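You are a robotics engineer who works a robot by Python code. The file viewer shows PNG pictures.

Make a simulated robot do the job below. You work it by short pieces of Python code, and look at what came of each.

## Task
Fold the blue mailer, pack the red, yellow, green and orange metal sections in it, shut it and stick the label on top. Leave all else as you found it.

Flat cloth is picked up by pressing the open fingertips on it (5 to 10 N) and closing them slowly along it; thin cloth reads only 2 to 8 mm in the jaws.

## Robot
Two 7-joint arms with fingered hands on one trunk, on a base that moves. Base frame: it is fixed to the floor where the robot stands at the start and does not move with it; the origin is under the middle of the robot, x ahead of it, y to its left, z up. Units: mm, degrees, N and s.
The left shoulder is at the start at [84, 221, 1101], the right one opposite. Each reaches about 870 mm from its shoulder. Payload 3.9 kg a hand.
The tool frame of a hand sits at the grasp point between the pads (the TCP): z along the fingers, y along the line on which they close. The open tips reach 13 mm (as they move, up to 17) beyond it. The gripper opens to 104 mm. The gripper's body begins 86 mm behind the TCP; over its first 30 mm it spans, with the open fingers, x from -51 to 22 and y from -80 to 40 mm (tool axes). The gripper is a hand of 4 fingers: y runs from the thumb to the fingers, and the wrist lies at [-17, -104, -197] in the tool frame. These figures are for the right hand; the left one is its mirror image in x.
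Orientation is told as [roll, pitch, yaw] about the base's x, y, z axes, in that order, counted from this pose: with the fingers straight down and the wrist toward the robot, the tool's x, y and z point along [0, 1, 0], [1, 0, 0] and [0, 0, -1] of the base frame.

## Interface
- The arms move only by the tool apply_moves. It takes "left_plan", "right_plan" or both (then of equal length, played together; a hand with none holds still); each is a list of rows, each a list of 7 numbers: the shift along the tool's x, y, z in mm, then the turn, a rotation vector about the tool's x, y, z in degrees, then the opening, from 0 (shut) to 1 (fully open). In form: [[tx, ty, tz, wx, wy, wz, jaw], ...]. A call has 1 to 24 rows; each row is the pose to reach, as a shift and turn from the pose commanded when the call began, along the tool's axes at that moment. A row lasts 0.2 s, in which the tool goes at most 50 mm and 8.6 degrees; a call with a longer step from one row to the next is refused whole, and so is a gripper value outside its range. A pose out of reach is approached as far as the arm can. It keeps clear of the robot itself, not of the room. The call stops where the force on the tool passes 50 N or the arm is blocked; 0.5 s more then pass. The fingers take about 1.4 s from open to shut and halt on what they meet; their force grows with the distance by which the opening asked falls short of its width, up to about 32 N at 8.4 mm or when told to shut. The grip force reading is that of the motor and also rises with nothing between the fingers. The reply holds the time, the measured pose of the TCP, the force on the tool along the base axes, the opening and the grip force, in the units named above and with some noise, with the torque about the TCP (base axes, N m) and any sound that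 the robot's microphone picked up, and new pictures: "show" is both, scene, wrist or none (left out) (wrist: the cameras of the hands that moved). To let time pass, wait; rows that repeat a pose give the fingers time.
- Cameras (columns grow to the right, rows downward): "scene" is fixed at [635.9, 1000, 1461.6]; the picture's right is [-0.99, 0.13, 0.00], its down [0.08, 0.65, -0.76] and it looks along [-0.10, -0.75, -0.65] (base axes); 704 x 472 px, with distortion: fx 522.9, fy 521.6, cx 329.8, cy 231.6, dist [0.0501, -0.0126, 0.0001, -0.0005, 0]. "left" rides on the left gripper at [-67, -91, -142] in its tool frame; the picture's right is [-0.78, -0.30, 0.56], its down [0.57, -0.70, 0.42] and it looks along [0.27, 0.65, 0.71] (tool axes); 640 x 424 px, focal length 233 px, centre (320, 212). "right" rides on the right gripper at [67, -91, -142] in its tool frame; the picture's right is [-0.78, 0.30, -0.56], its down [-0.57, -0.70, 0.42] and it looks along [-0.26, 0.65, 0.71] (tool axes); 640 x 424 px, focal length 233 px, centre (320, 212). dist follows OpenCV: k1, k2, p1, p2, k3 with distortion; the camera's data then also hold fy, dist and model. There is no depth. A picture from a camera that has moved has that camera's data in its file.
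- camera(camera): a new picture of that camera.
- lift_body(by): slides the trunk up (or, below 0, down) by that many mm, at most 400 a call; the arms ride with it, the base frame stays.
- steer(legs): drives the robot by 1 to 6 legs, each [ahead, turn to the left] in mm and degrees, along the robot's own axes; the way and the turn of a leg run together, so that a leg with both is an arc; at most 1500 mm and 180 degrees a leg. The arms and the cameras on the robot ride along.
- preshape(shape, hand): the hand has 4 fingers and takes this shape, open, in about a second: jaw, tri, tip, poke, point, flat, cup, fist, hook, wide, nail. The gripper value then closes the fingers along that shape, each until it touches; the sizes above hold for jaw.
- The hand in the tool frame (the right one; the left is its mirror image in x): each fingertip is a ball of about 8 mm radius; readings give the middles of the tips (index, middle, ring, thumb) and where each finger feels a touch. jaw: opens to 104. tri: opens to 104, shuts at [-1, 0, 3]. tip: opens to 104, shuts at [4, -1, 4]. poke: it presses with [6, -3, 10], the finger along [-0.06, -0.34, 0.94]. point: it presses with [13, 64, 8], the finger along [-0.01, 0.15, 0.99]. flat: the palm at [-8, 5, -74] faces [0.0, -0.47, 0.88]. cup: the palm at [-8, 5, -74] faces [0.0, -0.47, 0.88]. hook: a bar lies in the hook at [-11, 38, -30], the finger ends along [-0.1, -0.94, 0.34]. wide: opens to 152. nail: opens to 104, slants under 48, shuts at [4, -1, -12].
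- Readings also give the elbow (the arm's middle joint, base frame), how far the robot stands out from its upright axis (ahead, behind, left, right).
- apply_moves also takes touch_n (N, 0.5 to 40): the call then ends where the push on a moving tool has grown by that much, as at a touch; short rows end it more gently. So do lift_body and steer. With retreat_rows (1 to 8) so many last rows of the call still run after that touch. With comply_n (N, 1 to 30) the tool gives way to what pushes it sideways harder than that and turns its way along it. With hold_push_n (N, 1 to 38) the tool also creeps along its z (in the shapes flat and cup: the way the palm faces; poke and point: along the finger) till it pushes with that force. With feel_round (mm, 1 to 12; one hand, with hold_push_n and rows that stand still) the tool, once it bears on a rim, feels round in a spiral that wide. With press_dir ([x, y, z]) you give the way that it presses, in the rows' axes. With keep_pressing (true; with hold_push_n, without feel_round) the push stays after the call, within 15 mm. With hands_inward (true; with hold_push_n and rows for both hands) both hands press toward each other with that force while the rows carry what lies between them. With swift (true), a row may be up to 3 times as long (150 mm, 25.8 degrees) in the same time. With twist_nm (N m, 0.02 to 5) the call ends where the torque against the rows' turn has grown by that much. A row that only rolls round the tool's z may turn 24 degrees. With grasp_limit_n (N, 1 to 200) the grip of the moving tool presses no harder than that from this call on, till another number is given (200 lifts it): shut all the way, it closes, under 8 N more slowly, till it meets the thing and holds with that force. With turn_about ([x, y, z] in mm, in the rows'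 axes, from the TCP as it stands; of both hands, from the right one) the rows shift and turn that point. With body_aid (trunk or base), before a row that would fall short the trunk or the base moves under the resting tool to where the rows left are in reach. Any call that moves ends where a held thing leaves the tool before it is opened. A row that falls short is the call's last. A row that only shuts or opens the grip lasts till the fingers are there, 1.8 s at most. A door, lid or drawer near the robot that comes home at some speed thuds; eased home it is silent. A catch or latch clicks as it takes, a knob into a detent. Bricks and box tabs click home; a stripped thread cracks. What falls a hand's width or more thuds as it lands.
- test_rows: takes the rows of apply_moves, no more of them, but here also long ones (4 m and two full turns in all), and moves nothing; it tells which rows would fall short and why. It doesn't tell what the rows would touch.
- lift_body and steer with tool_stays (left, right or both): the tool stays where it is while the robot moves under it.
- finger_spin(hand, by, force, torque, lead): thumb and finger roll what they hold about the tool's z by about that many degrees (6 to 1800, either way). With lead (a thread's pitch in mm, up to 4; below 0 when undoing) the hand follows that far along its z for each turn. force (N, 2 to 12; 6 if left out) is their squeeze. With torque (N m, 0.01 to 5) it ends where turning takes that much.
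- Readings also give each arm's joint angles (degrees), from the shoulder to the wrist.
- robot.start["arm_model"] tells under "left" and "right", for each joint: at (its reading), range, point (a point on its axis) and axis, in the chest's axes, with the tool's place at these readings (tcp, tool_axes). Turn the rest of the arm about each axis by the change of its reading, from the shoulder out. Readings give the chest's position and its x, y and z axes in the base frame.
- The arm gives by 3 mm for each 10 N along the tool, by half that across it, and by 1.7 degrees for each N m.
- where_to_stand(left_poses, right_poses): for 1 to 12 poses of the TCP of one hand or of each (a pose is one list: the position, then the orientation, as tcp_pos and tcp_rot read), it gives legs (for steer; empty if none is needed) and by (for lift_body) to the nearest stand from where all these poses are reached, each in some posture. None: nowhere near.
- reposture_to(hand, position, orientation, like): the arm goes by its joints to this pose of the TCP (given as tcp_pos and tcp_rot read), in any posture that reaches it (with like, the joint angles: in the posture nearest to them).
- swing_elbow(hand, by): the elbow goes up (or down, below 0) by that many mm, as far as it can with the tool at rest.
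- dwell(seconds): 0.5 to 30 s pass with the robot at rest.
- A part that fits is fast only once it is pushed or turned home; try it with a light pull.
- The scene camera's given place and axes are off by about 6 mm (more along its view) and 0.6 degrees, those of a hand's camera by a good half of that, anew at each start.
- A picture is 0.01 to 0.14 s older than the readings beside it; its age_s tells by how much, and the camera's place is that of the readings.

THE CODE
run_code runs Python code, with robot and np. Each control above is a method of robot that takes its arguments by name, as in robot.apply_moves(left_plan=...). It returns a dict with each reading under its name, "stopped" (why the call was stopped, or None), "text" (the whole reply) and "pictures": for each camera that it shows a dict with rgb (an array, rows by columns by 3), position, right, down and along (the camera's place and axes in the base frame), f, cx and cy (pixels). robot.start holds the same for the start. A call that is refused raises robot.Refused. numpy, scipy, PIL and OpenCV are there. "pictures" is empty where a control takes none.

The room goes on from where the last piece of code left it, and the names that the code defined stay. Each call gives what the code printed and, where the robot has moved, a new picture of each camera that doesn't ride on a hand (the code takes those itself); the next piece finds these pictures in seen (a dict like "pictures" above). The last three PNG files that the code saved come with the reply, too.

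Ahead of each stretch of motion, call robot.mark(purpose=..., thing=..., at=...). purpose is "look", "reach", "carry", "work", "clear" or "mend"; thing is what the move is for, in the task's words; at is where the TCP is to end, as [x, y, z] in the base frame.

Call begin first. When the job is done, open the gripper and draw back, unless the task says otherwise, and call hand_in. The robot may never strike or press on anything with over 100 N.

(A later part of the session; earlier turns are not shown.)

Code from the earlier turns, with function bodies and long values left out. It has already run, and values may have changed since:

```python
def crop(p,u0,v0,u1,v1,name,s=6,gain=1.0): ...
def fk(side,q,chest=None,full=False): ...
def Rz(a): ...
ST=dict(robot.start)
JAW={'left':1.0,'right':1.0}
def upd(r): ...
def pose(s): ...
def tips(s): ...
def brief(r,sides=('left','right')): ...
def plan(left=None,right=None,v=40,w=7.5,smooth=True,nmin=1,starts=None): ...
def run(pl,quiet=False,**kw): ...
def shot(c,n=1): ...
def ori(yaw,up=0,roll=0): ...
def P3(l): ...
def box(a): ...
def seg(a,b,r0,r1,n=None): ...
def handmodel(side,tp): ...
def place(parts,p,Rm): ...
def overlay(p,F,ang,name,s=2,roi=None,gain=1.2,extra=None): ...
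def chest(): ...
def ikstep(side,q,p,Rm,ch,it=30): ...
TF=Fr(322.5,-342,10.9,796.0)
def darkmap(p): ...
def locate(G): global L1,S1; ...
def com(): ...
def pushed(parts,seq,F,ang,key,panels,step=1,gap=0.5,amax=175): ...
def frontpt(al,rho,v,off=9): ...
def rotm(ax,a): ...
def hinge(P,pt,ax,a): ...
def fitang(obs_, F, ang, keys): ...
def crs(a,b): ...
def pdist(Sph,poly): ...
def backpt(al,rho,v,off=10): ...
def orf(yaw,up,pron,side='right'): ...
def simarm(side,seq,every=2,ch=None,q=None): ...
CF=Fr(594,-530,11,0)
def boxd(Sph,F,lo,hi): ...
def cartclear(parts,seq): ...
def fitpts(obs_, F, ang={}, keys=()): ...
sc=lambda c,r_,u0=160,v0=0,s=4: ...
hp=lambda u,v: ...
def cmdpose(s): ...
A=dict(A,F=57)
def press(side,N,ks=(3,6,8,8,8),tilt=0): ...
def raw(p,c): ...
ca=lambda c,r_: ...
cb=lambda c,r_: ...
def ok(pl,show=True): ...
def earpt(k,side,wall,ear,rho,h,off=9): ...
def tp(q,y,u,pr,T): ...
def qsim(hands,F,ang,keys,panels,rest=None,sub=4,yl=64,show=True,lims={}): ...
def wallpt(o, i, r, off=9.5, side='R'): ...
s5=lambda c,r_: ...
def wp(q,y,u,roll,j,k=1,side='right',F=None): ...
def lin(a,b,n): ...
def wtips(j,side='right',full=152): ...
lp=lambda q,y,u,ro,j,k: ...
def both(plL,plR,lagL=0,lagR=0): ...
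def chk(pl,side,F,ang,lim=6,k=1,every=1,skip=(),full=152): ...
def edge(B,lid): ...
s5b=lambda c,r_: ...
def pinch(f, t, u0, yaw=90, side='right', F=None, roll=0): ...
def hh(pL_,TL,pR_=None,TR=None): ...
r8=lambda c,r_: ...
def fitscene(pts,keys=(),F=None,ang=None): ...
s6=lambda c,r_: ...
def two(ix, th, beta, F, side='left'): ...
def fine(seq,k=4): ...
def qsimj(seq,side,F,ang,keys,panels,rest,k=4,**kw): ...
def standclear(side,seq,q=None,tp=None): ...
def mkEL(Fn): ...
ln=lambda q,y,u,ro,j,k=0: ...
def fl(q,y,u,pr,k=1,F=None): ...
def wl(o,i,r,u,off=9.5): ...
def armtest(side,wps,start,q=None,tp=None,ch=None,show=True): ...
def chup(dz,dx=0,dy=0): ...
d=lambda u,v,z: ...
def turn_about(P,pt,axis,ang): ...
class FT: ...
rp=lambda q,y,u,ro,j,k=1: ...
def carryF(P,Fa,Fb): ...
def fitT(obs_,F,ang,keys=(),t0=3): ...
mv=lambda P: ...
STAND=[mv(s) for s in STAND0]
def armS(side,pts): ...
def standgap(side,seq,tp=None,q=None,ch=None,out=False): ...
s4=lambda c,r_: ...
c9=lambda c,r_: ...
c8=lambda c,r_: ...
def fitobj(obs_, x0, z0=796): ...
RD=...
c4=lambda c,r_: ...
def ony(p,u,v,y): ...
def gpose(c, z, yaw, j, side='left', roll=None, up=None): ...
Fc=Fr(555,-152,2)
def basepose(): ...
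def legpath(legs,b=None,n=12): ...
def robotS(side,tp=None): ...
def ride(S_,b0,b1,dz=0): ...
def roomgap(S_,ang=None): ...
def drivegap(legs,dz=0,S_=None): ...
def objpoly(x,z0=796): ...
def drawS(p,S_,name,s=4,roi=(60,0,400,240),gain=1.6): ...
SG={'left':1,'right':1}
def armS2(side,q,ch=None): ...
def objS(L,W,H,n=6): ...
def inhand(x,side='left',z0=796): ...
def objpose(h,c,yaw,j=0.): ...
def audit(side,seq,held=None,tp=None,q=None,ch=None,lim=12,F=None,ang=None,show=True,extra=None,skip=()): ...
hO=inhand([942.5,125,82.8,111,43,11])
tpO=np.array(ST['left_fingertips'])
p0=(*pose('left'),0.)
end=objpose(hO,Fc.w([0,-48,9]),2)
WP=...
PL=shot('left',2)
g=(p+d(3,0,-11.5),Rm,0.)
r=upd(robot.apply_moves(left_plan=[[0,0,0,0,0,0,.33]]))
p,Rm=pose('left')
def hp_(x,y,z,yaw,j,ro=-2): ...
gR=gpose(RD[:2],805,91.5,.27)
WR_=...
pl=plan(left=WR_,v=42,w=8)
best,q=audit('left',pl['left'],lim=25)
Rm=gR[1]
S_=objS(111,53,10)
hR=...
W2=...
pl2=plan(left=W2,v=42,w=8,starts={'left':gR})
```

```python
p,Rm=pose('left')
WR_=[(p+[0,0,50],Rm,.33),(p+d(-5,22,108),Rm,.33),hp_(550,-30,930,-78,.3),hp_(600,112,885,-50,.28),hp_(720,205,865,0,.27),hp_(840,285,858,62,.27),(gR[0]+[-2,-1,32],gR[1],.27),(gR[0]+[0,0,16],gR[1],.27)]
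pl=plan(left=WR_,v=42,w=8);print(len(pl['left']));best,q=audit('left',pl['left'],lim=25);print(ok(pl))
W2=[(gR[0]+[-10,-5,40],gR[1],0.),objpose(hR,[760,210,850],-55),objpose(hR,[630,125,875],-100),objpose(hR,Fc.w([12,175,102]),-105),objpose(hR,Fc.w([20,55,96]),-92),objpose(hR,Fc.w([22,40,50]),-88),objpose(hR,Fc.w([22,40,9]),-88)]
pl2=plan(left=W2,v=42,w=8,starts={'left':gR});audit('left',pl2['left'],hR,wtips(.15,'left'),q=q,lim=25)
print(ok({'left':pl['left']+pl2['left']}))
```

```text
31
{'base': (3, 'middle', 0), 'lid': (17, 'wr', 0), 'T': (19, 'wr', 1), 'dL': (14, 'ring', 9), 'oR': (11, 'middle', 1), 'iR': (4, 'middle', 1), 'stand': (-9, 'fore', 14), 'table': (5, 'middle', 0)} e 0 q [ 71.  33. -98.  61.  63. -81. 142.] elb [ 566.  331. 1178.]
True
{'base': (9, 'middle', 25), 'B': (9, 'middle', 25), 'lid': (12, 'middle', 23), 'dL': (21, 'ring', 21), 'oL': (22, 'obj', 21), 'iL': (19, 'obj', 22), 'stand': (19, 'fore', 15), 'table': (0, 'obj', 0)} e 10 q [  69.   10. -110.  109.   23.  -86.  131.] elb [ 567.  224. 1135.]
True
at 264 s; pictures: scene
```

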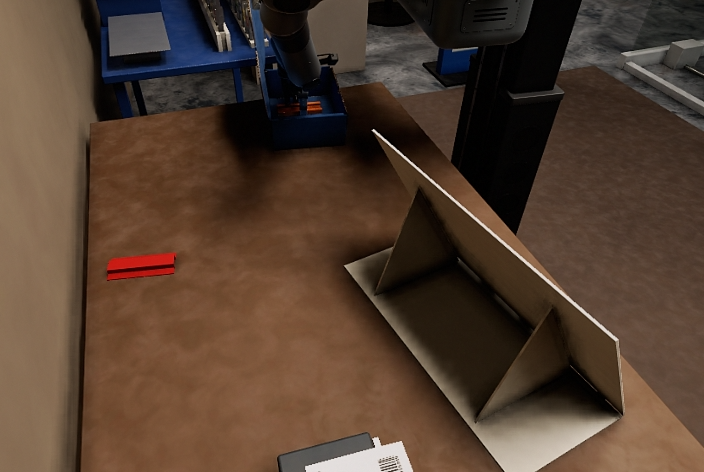

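```python
cands=[[hp_(548,-70,925,-45,.3),hp_(570,55,915,-5,.28),hp_(640,135,900,25,.27),hp_(780,235,875,62,.27)],
 [hp_(545,-60,925,-55,.3),hp_(575,65,920,-15,.28),hp_(670,130,905,15,.27),hp_(800,240,875,60,.27)],
 [hp_(550,-50,925,-65,.3),hp_(585,70,920,-30,.28),hp_(690,125,905,0,.27),hp_(810,230,875,55,.27)]]
for c in cands:
    WR_=[(p+[0,0,50],Rm,.33),(p+d(-5,22,108),Rm,.33)]+c+[(gR[0]+[-4,-3,34],gR[1],.27),(gR[0]+[0,0,16],gR[1],.27)]
    pl=plan(left=WR_,v=42,w=8);print(len(pl['left']));best,q=audit('left',pl['left'],lim=16);print(ok(pl))
```

```text
29
{'base': (3, 'middle', 0), 'oR': (11, 'middle', 1), 'iR': (4, 'middle', 1), 'stand': (56, 'fore', 18), 'table': (5, 'middle', 0)} e 19 q [ 71.  33. -99.  61.  64. -81. 142.] elb [ 567.  330. 1180.]
left hand would fall short: row 13 (row 13: joint 3, 4, 7 at its end (1 is at the shoulder); short by 25.0 mm and 8.0 degrees; another posture of the arm reaches the last pose; with body_aid the robot looks for a place from which the rows are in reach)
False
29
{'base': (3, 'middle', 0), 'dL': (14, 'middle', 12), 'oR': (11, 'middle', 1), 'iR': (4, 'middle', 1), 'stand': (60, 'fore', 14), 'table': (5, 'middle', 0)} e 29 q [  73.   33. -103.   61.   67.  -79.  143.] elb [ 570.  327. 1188.]
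True
29
{'base': (3, 'middle', 0), 'dL': (4, 'ring', 10), 'oR': (11, 'middle', 1), 'iR': (4, 'middle', 1), 'stand': (52, 'fore', 12), 'table': (5, 'middle', 0)} e 7 q [  73.   33. -102.   61.   66.  -79.  143.] elb [ 569.  328. 1187.]
True
at 264 s; pictures: scene
```

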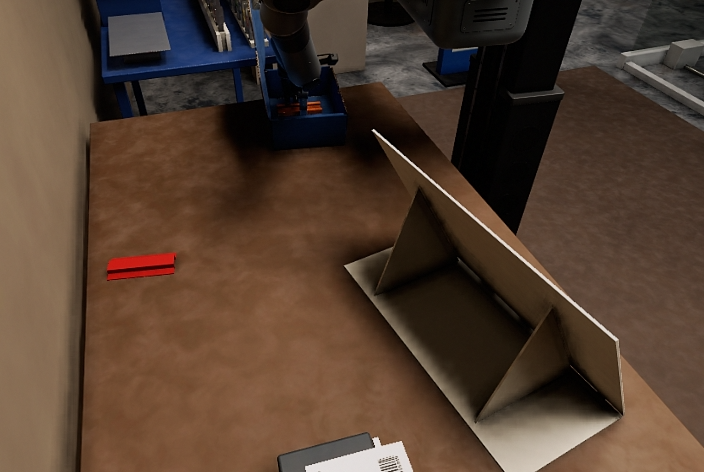

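```python
WR_=[(p+[0,0,50],Rm,.33),(p+d(-5,22,108),Rm,.33),hp_(546,-50,925,-65,.3),hp_(574,76,914,-32,.28),hp_(690,130,900,0,.27),hp_(810,230,875,55,.27),(gR[0]+[-4,-3,34],gR[1],.27),(gR[0]+[0,0,14],gR[1],.27)]
pl=plan(left=WR_,v=42,w=8);best,q=audit('left',pl['left'],lim=16)
assert best['stand'][0]>35 and best['dL'][0]>8 and ok(pl)
robot.mark(purpose='reach',thing='red metal section',at=gR[0].round().tolist())
r=run(pl);assert not r['stopped'];print(tips('left').round(1))
PL=shot('left',3);overlay(PL,Fc,None,'b.png',s=3,roi=(200,120,480,380),gain=1.3,extra=objpoly(RD)+objpoly([*RD[:4],RD[6],RD[5]])[1:])
PS=shot('scene',3);overlay(PS,Fc,None,'a.png',s=4,roi=(60,30,400,310),gain=1.5,extra=objpoly(RD)+STAND[:1])
```

```text
{'base': (3, 'middle', 0), 'dL': (15, 'ring', 10), 'oR': (11, 'middle', 1), 'iR': (4, 'middle', 1), 'stand': (43, 'fore', 12), 'table': (5, 'middle', 0)} e 12 q [  73.   33. -103.   61.   67.  -79.  143.] elb [ 570.  326. 1187.]
t 270.4 stopped: None
  left [885.2, 314.0, 825.8] [-4.0, 0.6, 91.6] F [-0.1, 0.0, -0.4] M [0.01, -0.01, 0.02] w 42.4 gf 0.1 elb [572.9, 321.3, 1200.6] q [76.0, 32.4, -109.0, 61.4, 71.8, -75.8, 144.3]
  * left joints allow a turn about the tool's z of : [160.0, -20.0]
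[[893.9 343.4 822.6]
 [873.6 342.5 821.3]
 [852.7 342.2 824.1]
 [886.3 283.7 823.3]]
at 270 s; pictures: scene, b.png, a.png
```

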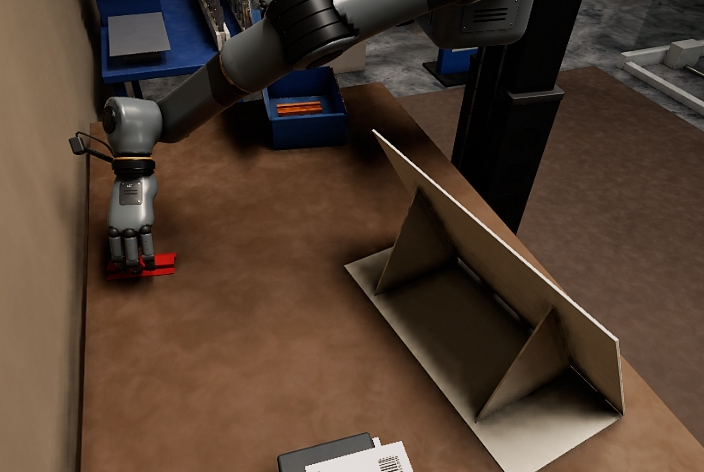

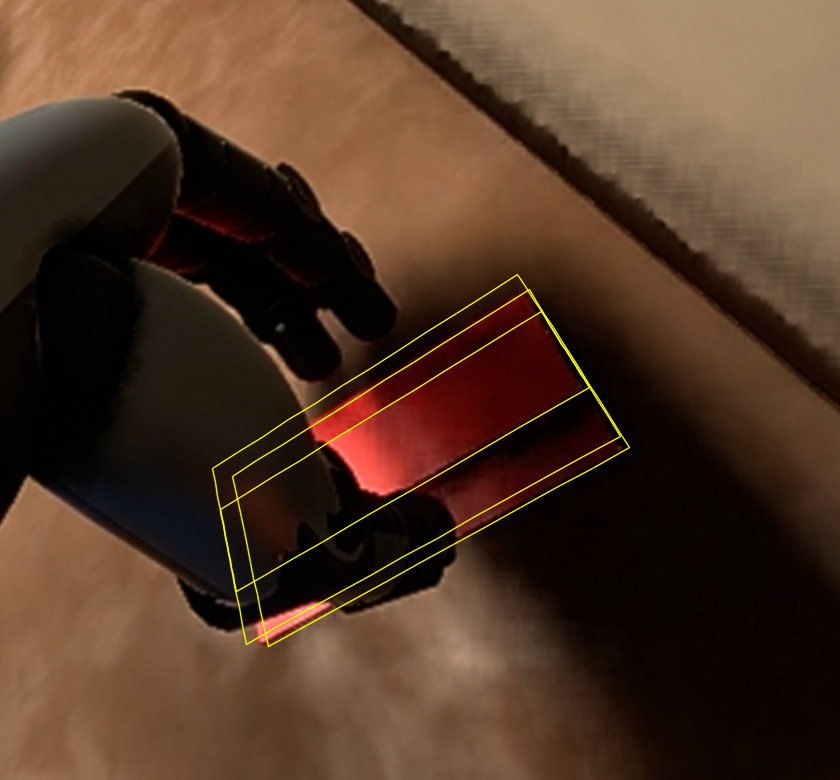

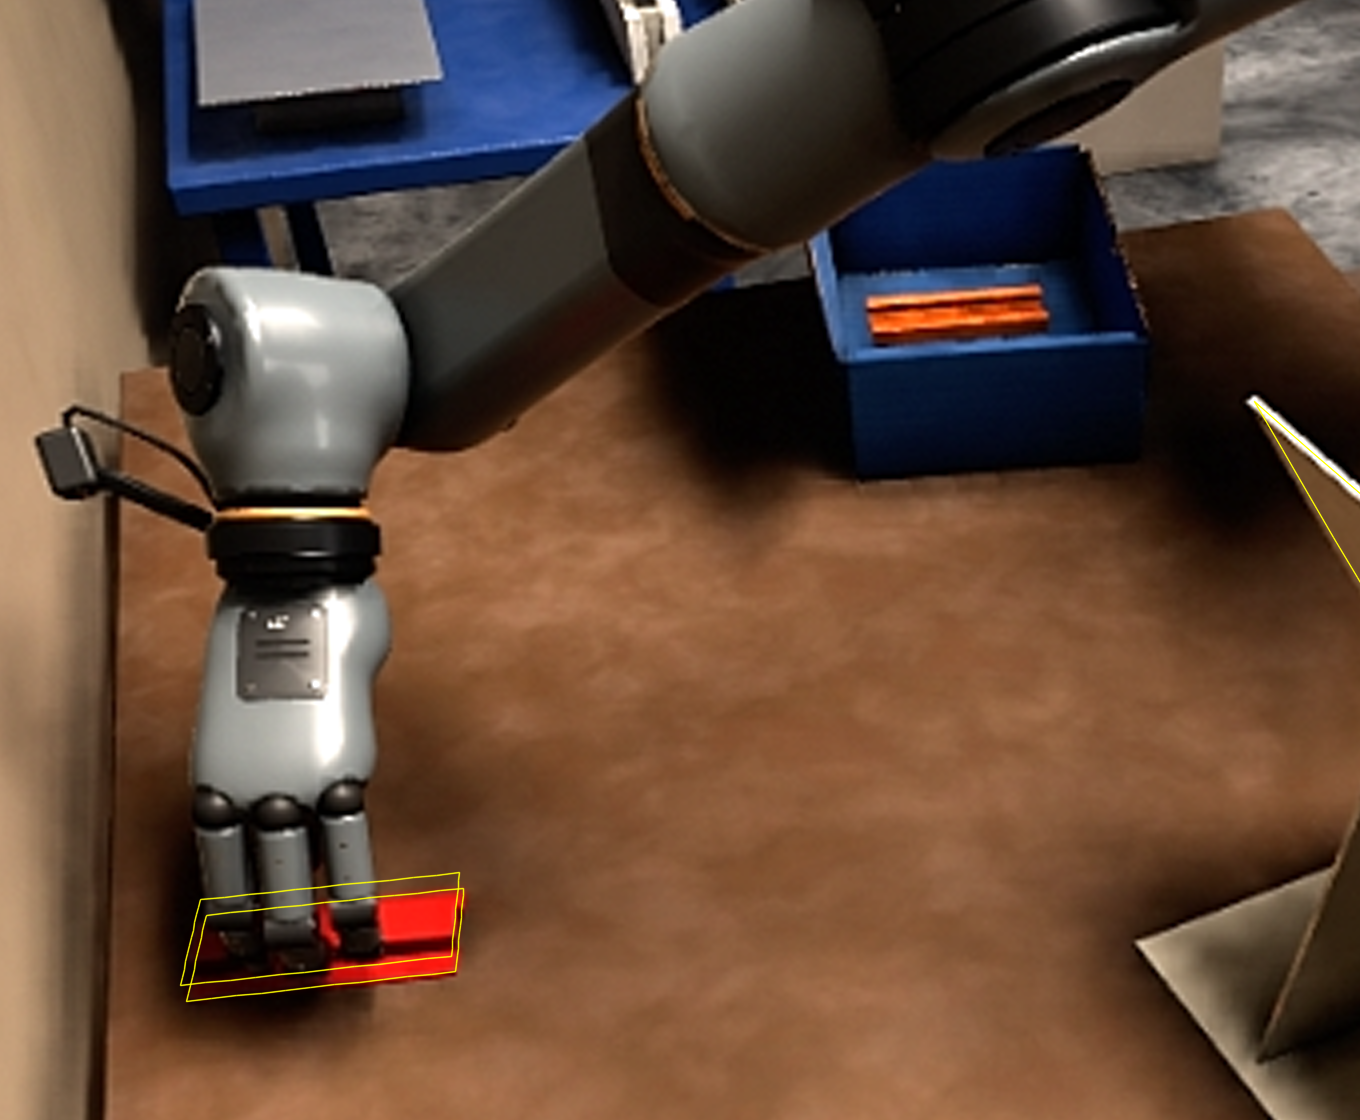

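```python
g=gpose(RD[:2]+[0,.5],806.5,91.5,.22,roll=-5.5,up=1.6)
pl=plan(left=[(g[0]+[0,0,5],g[1],.22),g],v=5,nmin=4);r=run(pl);print(tips('left').round(1))
dnv=pose('left')[1].T@[0,0,-1.]
r=upd(robot.apply_moves(left_plan=[[0,0,0,0,0,0,.22]]*2+[[0,0,0,0,0,0,0.]],grasp_limit_n=14,hold_push_n=2.5,press_dir=dnv.tolist()));JAW['left']=0.;brief(r,['left']);print(tips('left').round(1))
PL=shot('left',3);overlay(PL,Fc,None,'b.png',s=3,roi=(200,120,480,380),gain=1.8,extra=objpoly(RD))
```

```text
t 271.9 stopped: None
  left [884.8, 314.5, 808.4] [-5.3, -1.7, 91.6] F [-0.2, -0.4, 3.7] M [0.06, 0.06, -0.04] w 32.3 gf 0.1 elb [572.4, 313.0, 1183.6] q [74.2, 29.5, -110.2, 58.0, 69.8, -75.5, 145.8]
  * left_touch : [None, [16.3, 22.0, 11.9], None, None]
  * left joints allow a turn about the tool's z of : [160.0, -20.0]
[[893.7 339.2 806.4]
 [873.2 338.3 803.9]
 [852.6 338.5 805.9]
 [885.7 288.3 805.5]]
t 273.0 stopped: None
  left [886.2, 314.5, 809.4] [-5.3, -1.8, 91.6] F [-0.2, 1.1, 3.4] M [0.06, 0.08, 0.01] w 23.0 gf 0.1 elb [572.4, 313.0, 1183.6] q [74.2, 29.5, -110.2, 58.0, 69.8, -75.5, 145.8]
  * left_mean force : [0.07, 0.05, 3.19]
  * left_touch : [[-8.4, 9.8, 5.8], [15.2, 15.8, 13.2], None, [6.7, -28.4, 11.7]]
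  * right_mean force : [0.03, 0.35, -0.16]
  * left joints allow a turn about the tool's z of : [160.0, -20.0]
[[894.8 331.4 805.3]
 [875.6 332.8 804.8]
 [854.3 331.5 807.2]
 [887.1 288.3 806.5]]
at 273 s; pictures: scene, b.png
```

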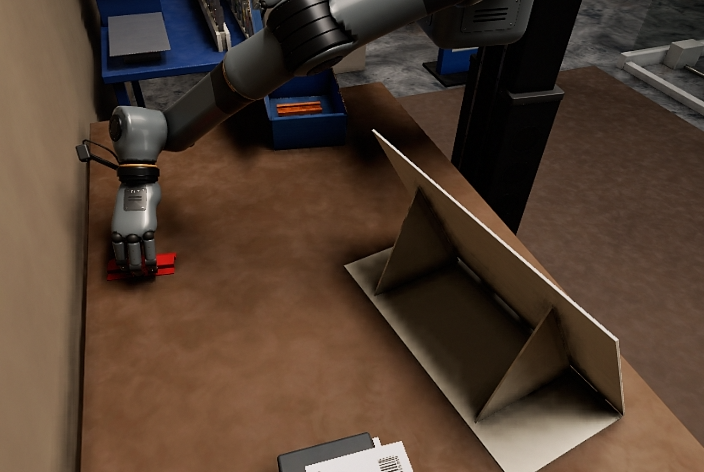

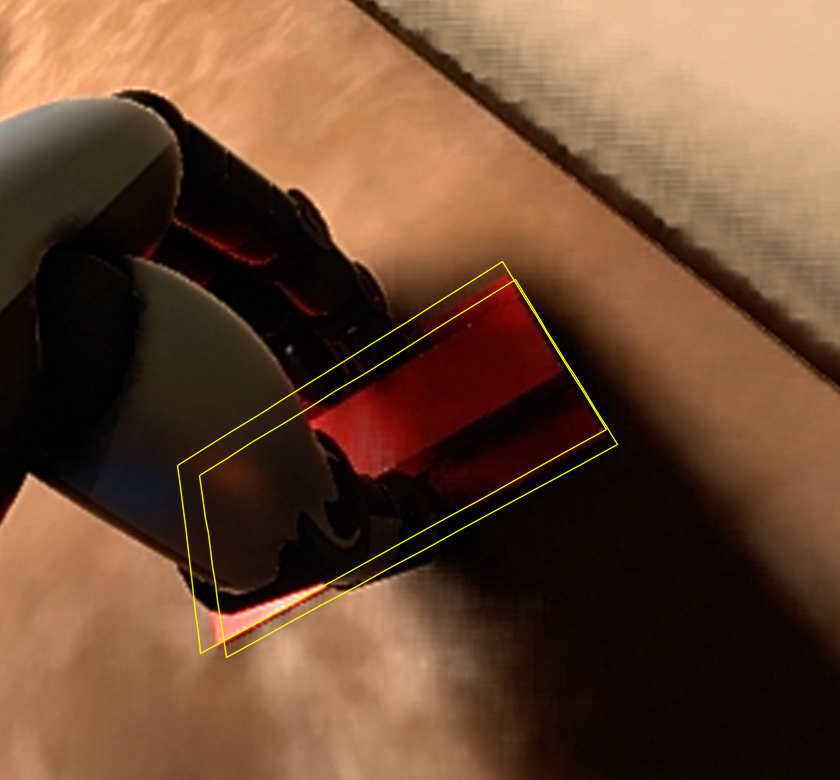

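```python
hR=inhand([879.5,314.5,1.5,111,53,10])
p0=(*pose('left'),0.)
robot.mark(purpose='carry',thing='red metal section',at=objpose(hR,Fc.w([20,40,2]),-88)[0].round().tolist())
r=run(plan(left=[(p0[0]+[0,0,16],p0[1],0.)],v=8));print(tips('left').round(1));assert not r['stopped']
tpR=np.array(ST['left_fingertips']);p1=(*pose('left'),0.)
PL=shot('left',3);overlay(PL,Fc,None,'b.png',s=3,roi=(200,120,480,380),gain=1.8,extra=objpoly(RD,z0=796+p1[0][2]-p0[0][2]))
W2=[(p1[0]+[-25,-20,28],p1[1],0.),objpose(hR,[790,215,868],-35),objpose(hR,[665,135,888],-75),objpose(hR,[575,85,897],-88),objpose(hR,Fc.w([16,130,102]),-88),objpose(hR,Fc.w([19,48,92]),-88),objpose(hR,Fc.w([20,40,50]),-88),objpose(hR,Fc.w([20,40,8]),-88)]
pl2=plan(left=W2,v=40,w=7.5);best,q=audit('left',pl2['left'],hR,tpR,lim=25);print(ok(pl2))
```

```text
t 273.9 stopped: None
  left [884.1, 313.7, 823.5] [-5.1, -1.5, 91.5] F [0.1, 0.5, 0.6] M [0.0, -0.01, 0.02] w 14.2 gf 0.0 elb [575.0, 318.9, 1197.2] q [75.7, 31.9, -109.4, 61.9, 69.6, -76.9, 146.5]
  * left joints allow a turn about the tool's z of : [170.0, -20.0]
[[890.8 319.  822.4]
 [873.3 323.7 820.4]
 [854.2 324.5 821.3]
 [885.3 301.9 822.6]]
{'base': (8, 'obj', 23), 'B': (19, 'middle', 23), 'lid': (22, 'middle', 22), 'dL': (21, 'cam', 11), 'oL': (24, 'obj', 19), 'iL': (21, 'obj', 20), 'stand': (66, 'fore', 14), 'table': (10, 'obj', 23)} e 29 q [  80.    7. -117.  111.   27.  -83.  143.] elb [ 582.  196. 1178.]
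True
at 274 s; pictures: scene, b.png
```

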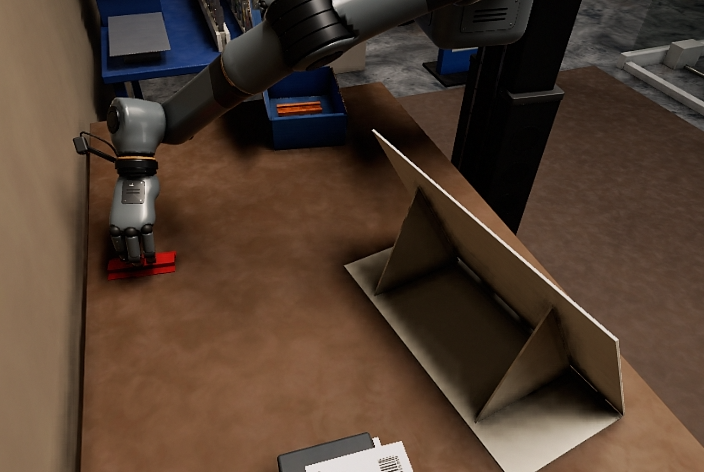

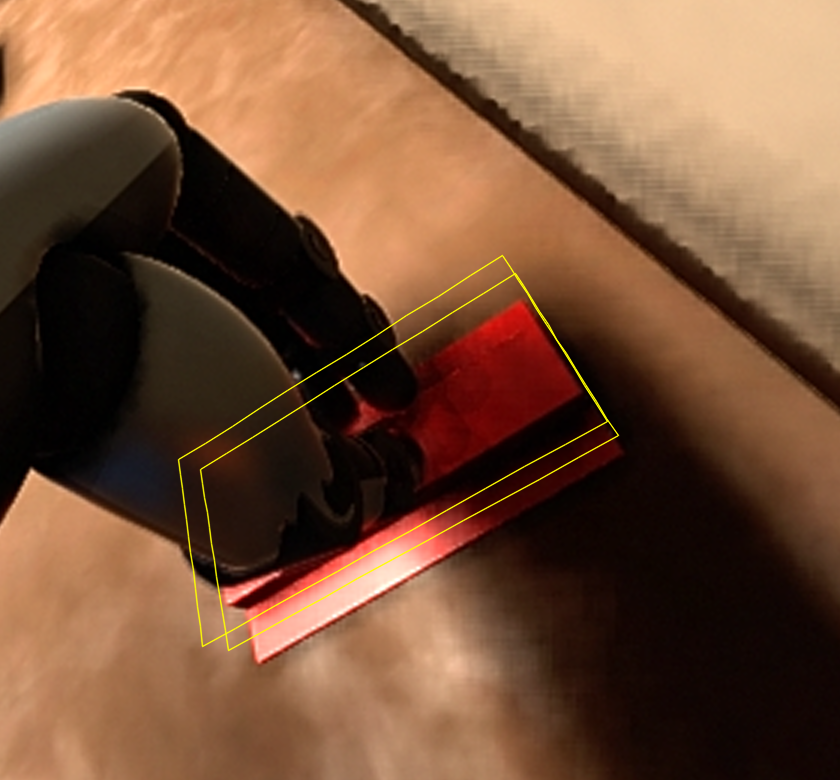

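```python
robot.mark(purpose='mend',thing='red metal section',at=pose('left')[0].round().tolist())
r=upd(robot.preshape(shape='nail',hand='left'));JAW['left']=1.;print(r['left_fingertips'],r['left_grip_width'])
PL=shot('left',4);PS=shot('scene',4)
crop(PL,240,170,440,370,'b.png',s=6,gain=2.0);overlay(PS,Fc,None,'a.png',s=9,roi=(90,200,190,290),gain=1.5,extra=objpoly(RD))
```

```text
[[-11.9, 54.4, 4.2], [11.1, -4.7, -44.9], [30.0, -8.6, -51.4], [0.5, -57.6, 3.0]] 98.9
at 275 s; pictures: scene, b.png, a.png
```

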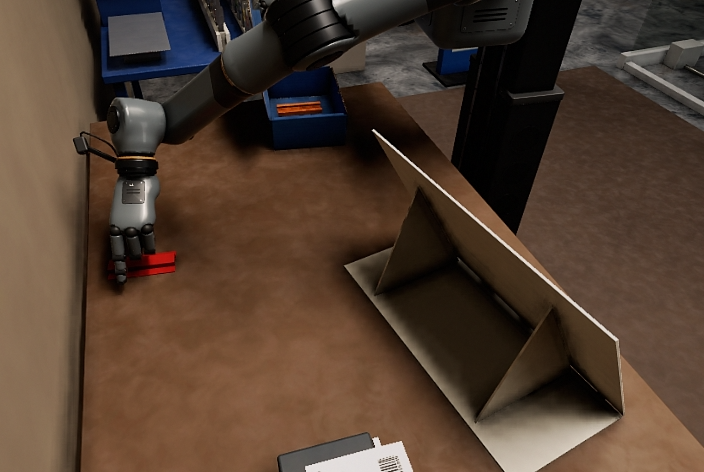

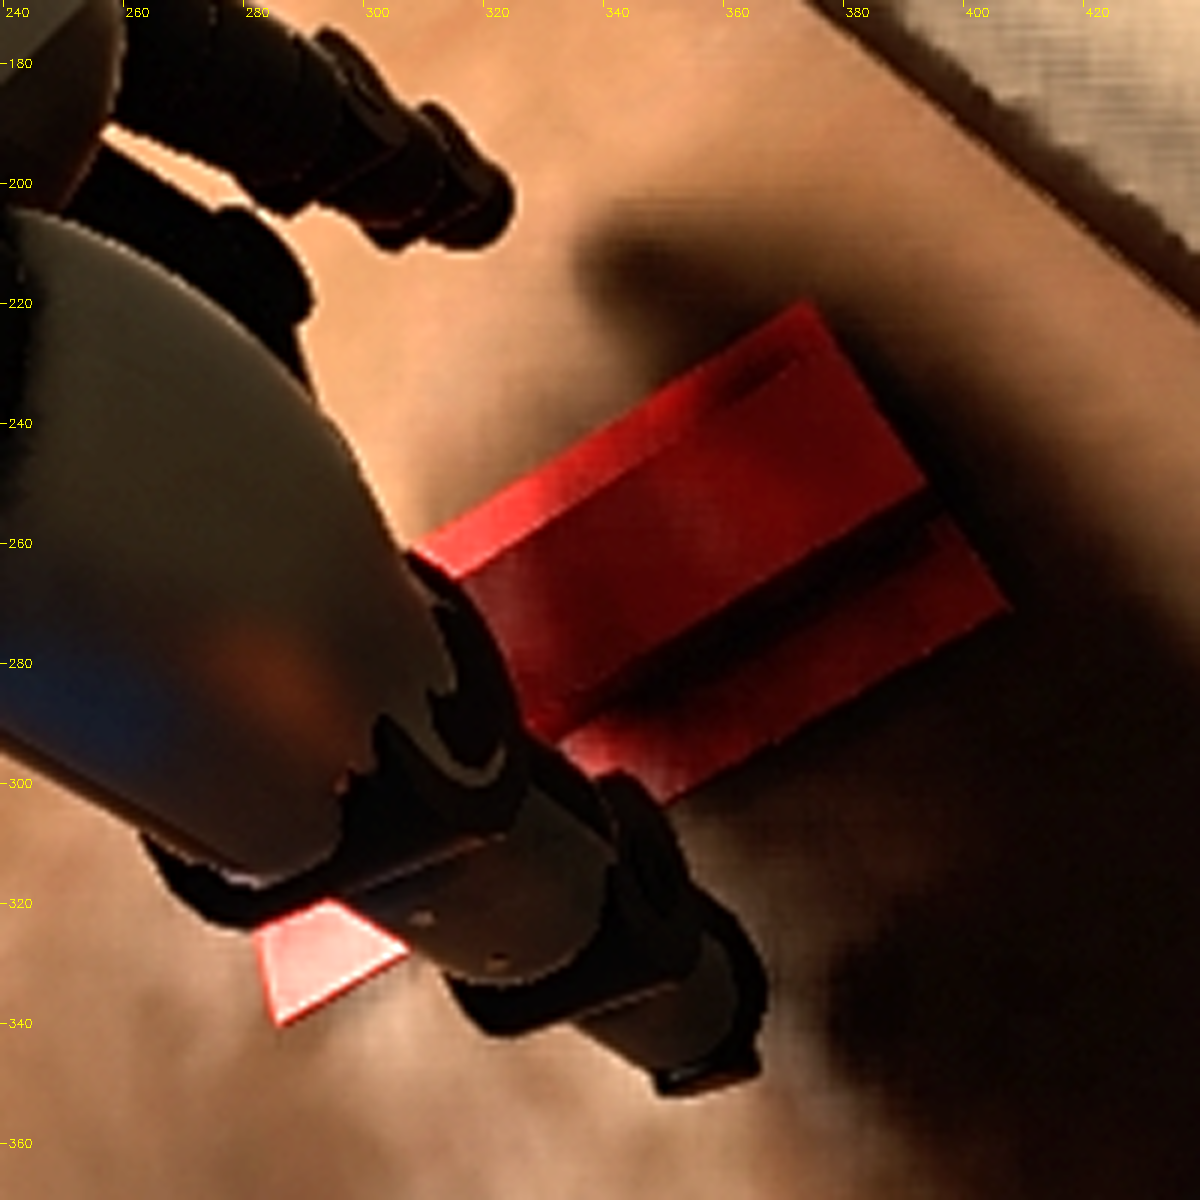

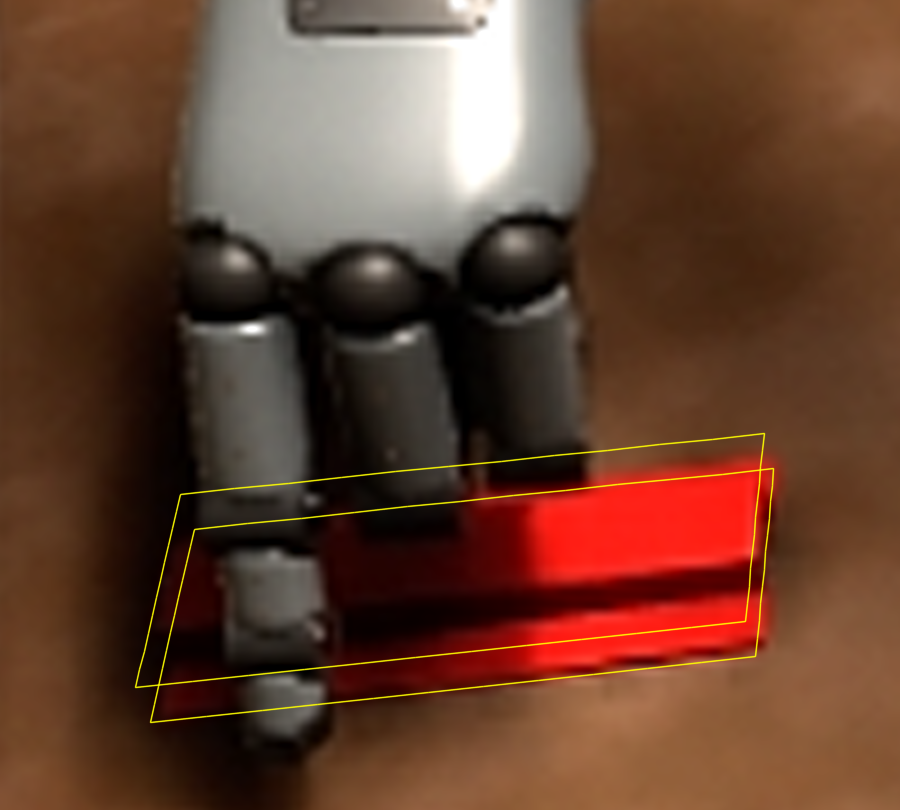

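```python
c6=lambda c,r_:(240+c/6-.5,170+r_/6-.5);c9b=lambda c,r_:(90+c/9-.5,200+r_/9-.5)
RD=fitobj([(PL,(1,1,.12),*c6(808,298)),(PL,(1,0,1,1),*c6(826,340)),(PL,(1,0,1,-1),*c6(926,485)),(PL,(1,0,.12,-1),*c6(945,515)),(PL,(1,-1,.12),*c6(1014,607)),(PL,(-1,-1,.12),*c6(277,1027)),
 (PS,(-1,1,.12),*c9b(765,645)),(PS,(-1,-1,.12),*c9b(778,455)),(PS,(-1,0,1,1),*c9b(765,560))],RD)
```

```text
[877.1 312.6   2.8 110.2  52.5  10.6  24.6] [-0.5 -0.1  0.7 -0.2  0.1  0.1  0.3 -0.2 -0.8  0.2 -0.2  0.1  0.1 -0.3 -0.   0.2 -0.6 -0.2]
at 275 s; pictures: none, as the robot has not moved
```

```python
Rn=ori(92.8,0,0);g=(np.array([*RD[:2],816.])-Rn@[-4.5,-1,0],Rn,.35)
pl=plan(left=[g],v=4,w=1.5,nmin=6);pl['left']+=[g];r=run(pl);print(tips('left').round(1),r['left_fingertips'])
PL=shot('left',3);overlay(PL,Fc,None,'b.png',s=4,roi=(220,150,450,370),gain=2.2,extra=objpoly(RD)[:1]+objpoly([*RD[:4],RD[6],RD[5]])[1:])
```

```text
t 276.9 stopped: None
  left [872.8, 313.1, 816.1] [-0.5, -0.1, 92.5] F [-0.4, -0.3, 0.5] M [0.01, -0.01, 0.0] w 37.6 gf 0.1 elb [577.8, 312.6, 1187.9] q [74.7, 30.3, -107.7, 58.2, 73.5, -78.9, 141.3]
  * left joints allow a turn about the tool's z of : [160.0, -20.0]
[[881.5 337.2 828.5]
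 [861.8 309.6 863.5]
 [841.8 304.1 869.3]
 [874.9 286.3 828.8]] [[-9.8, 23.7, -12.3], [10.7, -2.9, -47.5], [30.9, -7.5, -53.5], [-1.0, -26.8, -12.7]]
at 277 s; pictures: scene, b.png
```

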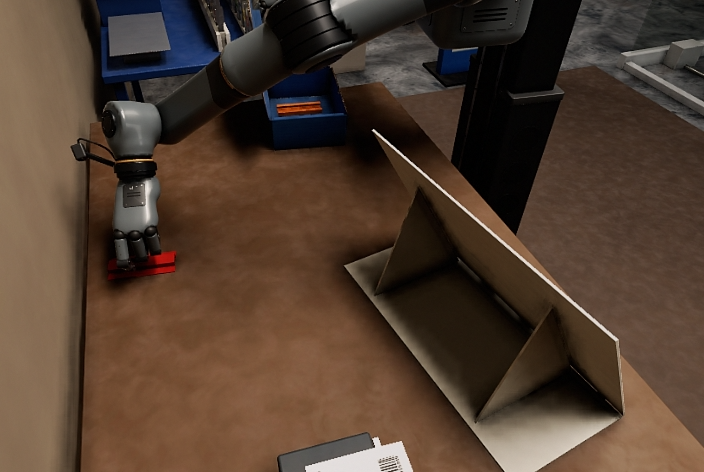

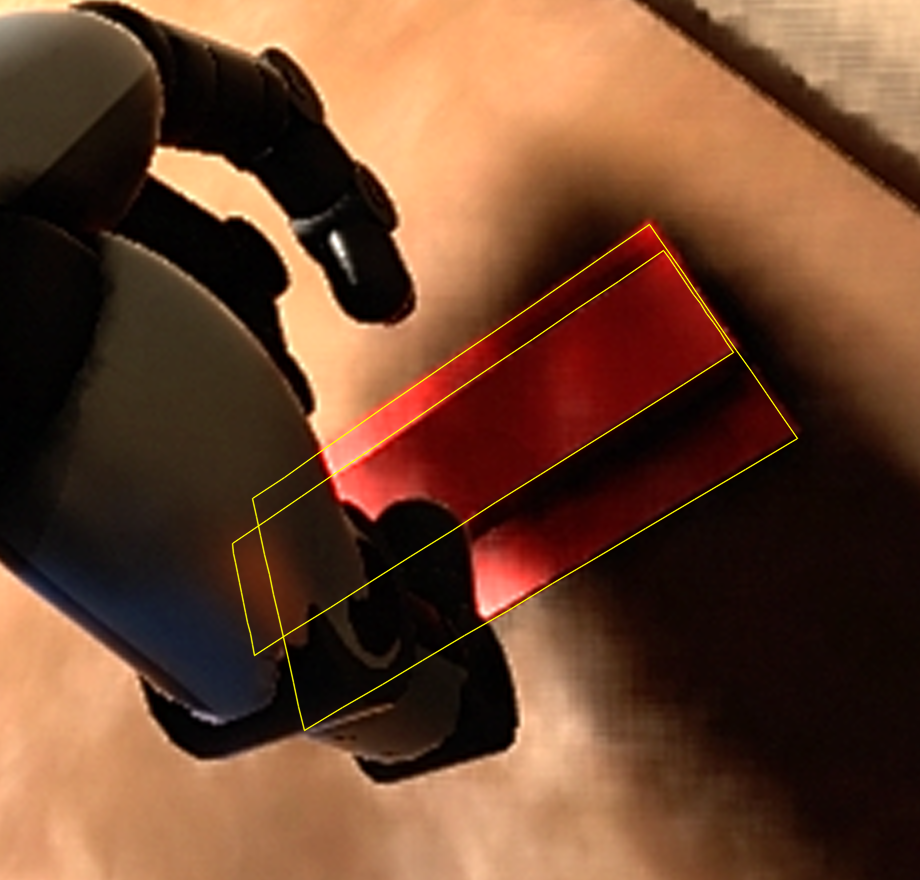

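```python
rows=[[0,.5,k,0,0,0,.35] for k in(5,10,13,14,14,14,14)]
r=upd(robot.apply_moves(left_plan=rows,hold_push_n=3));brief(r,['left']);print(tips('left').round(1))
r=upd(robot.apply_moves(left_plan=[[0,0,0,0,0,0,0.]]*4,hold_push_n=3,grasp_limit_n=7));JAW['left']=0.;brief(r,['left']);print(tips('left').round(1))
PL=shot('left',3);overlay(PL,Fc,None,'b.png',s=4,roi=(220,150,450,370),gain=2.2,extra=objpoly(RD)[:1]+objpoly([*RD[:4],RD[6],RD[5]])[1:])
```

```text
t 278.7 stopped: None
  left [874.3, 314.3, 794.1] [-0.5, -0.1, 92.5] F [0.0, -0.6, 1.4] M [-0.02, 0.04, -0.01] w 36.2 gf 0.1 elb [572.3, 299.8, 1171.2] q [71.9, 26.8, -107.9, 52.3, 72.9, -77.0, 140.0]
  * left_mean force : [0.22, 0.23, -0.06]
  * right_mean force : [0.18, -0.22, 0.29]
  * left joints allow a turn about the tool's z of : [160.0, -10.0]
[[883.1 339.8 806.7]
 [863.5 310.3 840.2]
 [843.3 305.3 847.3]
 [876.4 287.5 806.8]]
t 281.1 stopped: None
  left [873.7, 314.4, 791.5] [-0.6, -0.1, 92.5] F [-0.4, 0.2, 2.8] M [-0.01, 0.0, 0.04] w 20.2 gf 7.2 elb [573.9, 304.9, 1169.9] q [71.7, 26.7, -107.8, 51.9, 72.7, -76.9, 139.9]
  * left_mean force : [0.23, 0.21, 3.3]
  * left_touch : [[-9.0, 9.8, -11.2], None, None, [0.8, -13.6, -10.9]]
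  * right_mean force : [-0.09, -0.09, -0.17]
  * left joints allow a turn about the tool's z of : [160.0, -10.0]
[[881.6 330.6 804.3]
 [862.7 310.7 848.7]
 [843.8 308.1 854.9]
 [874.2 294.8 803.6]]
at 281 s; pictures: scene, b.png
```

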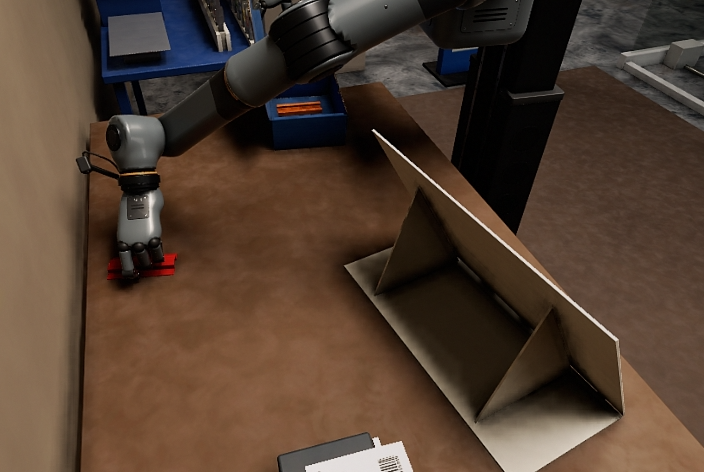

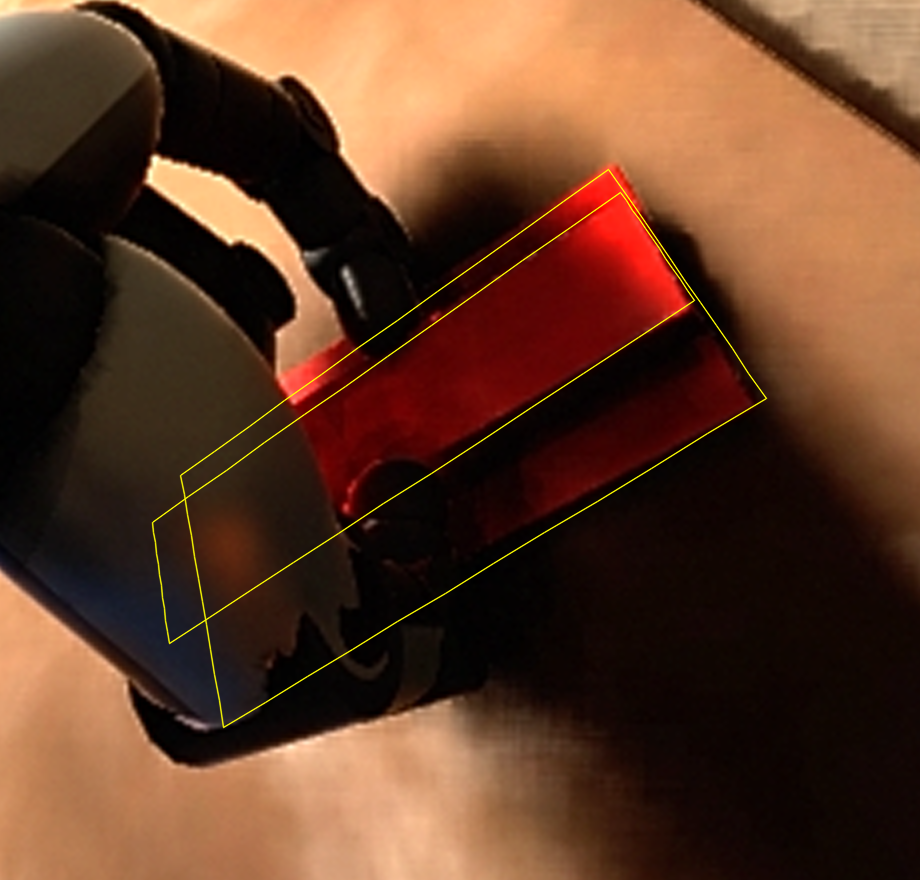

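```python
hR=inhand([877.3,313,2.8,110,52.5,10.6]);p0=(*pose('left'),0.)
robot.mark(purpose='carry',thing='red metal section',at=objpose(hR,Fc.w([20,40,2]),-88)[0].round().tolist())
r=upd(robot.apply_moves(left_plan=[[0,0,-k,0,0,0,0.] for k in(6,14,22)]));brief(r,['left'])
tpR=np.array(ST['left_fingertips']);p1=(*pose('left'),0.)
PL=shot('left',3);overlay(PL,Fc,None,'b.png',s=4,roi=(220,150,450,370),gain=2.2,extra=objpoly(RD,z0=796+p1[0][2]-p0[0][2])[:1])
W2=[(p1[0]+[-25,-20,28],p1[1],0.),objpose(hR,[790,215,868],-35),objpose(hR,[665,135,888],-75),objpose(hR,[575,85,897],-88),objpose(hR,Fc.w([16,130,102]),-88),objpose(hR,Fc.w([19,48,92]),-88),objpose(hR,Fc.w([20,40,50]),-88),objpose(hR,Fc.w([20,40,8]),-88)]
pl2=plan(left=W2,v=34,w=6.5);best,q=audit('left',pl2['left'],hR,tpR,lim=25);print(ok(pl2))
```

```text
t 282.1 stopped: None
  left [874.0, 314.2, 811.6] [-0.6, -0.1, 92.5] F [0.3, 0.3, -0.9] M [0.0, 0.03, 0.0] w 18.5 gf 7.3 elb [573.7, 312.5, 1185.6] q [73.7, 30.0, -106.8, 57.2, 72.4, -78.8, 141.0]
  * left_touch : [[-4.1, 10.0, -6.7], None, None, [4.0, -12.7, -6.0]]
  * left joints allow a turn about the tool's z of : [160.0, -10.0]
{'base': (7, 'thumb', 27), 'B': (5, 'index', 27), 'lid': (8, 'index', 25), 'dL': (7, 'cam', 13), 'oL': (21, 'obj', 23), 'iL': (19, 'obj', 23), 'stand': (61, 'fore', 17), 'table': (9, 'thumb', 27)} e 2 q [  77.    6. -116.  108.   29.  -83.  138.] elb [ 579.  195. 1165.]
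True
at 282 s; pictures: scene, b.png
```

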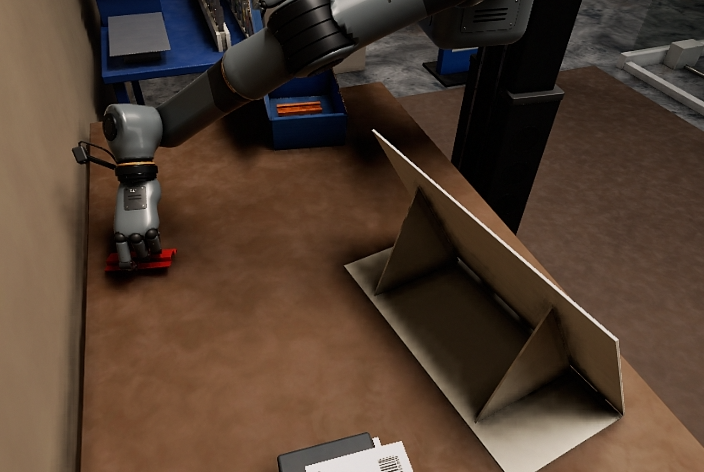

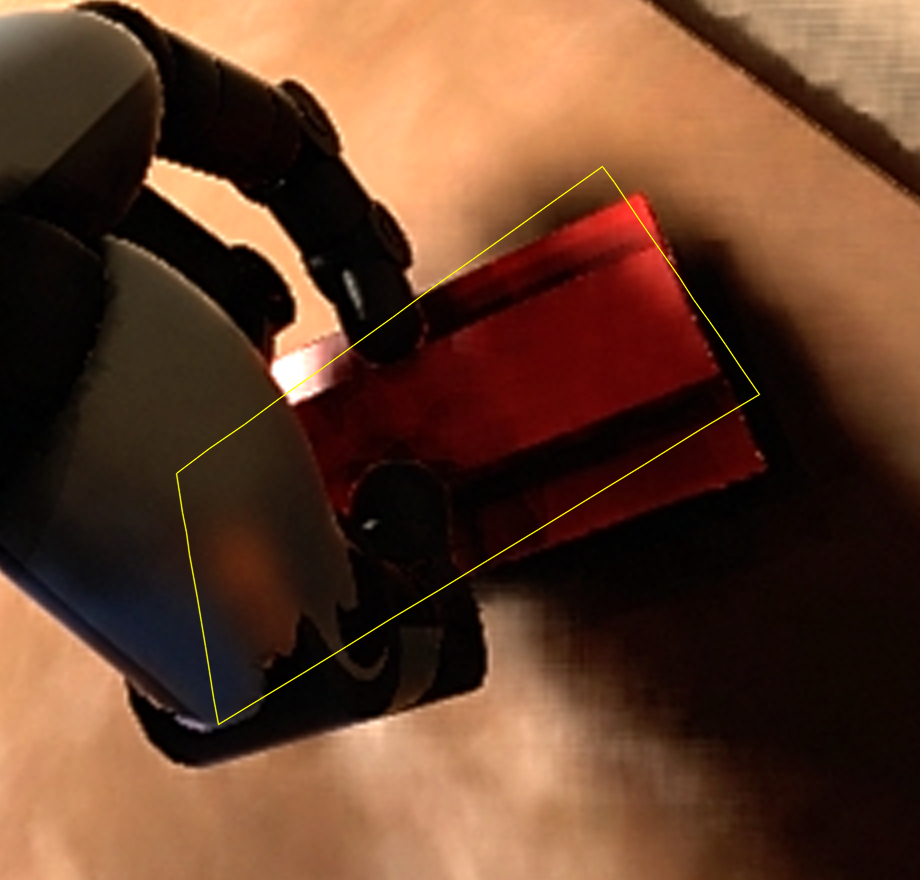

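```python
PL=shot('left',4);PS=shot('scene',4)
crop(PL,240,170,440,370,'b.png',s=6,gain=2.2);crop(PS,90,200,190,290,'a.png',s=9,gain=1.6)
```

```text
at 282 s; pictures: b.png, a.png
```

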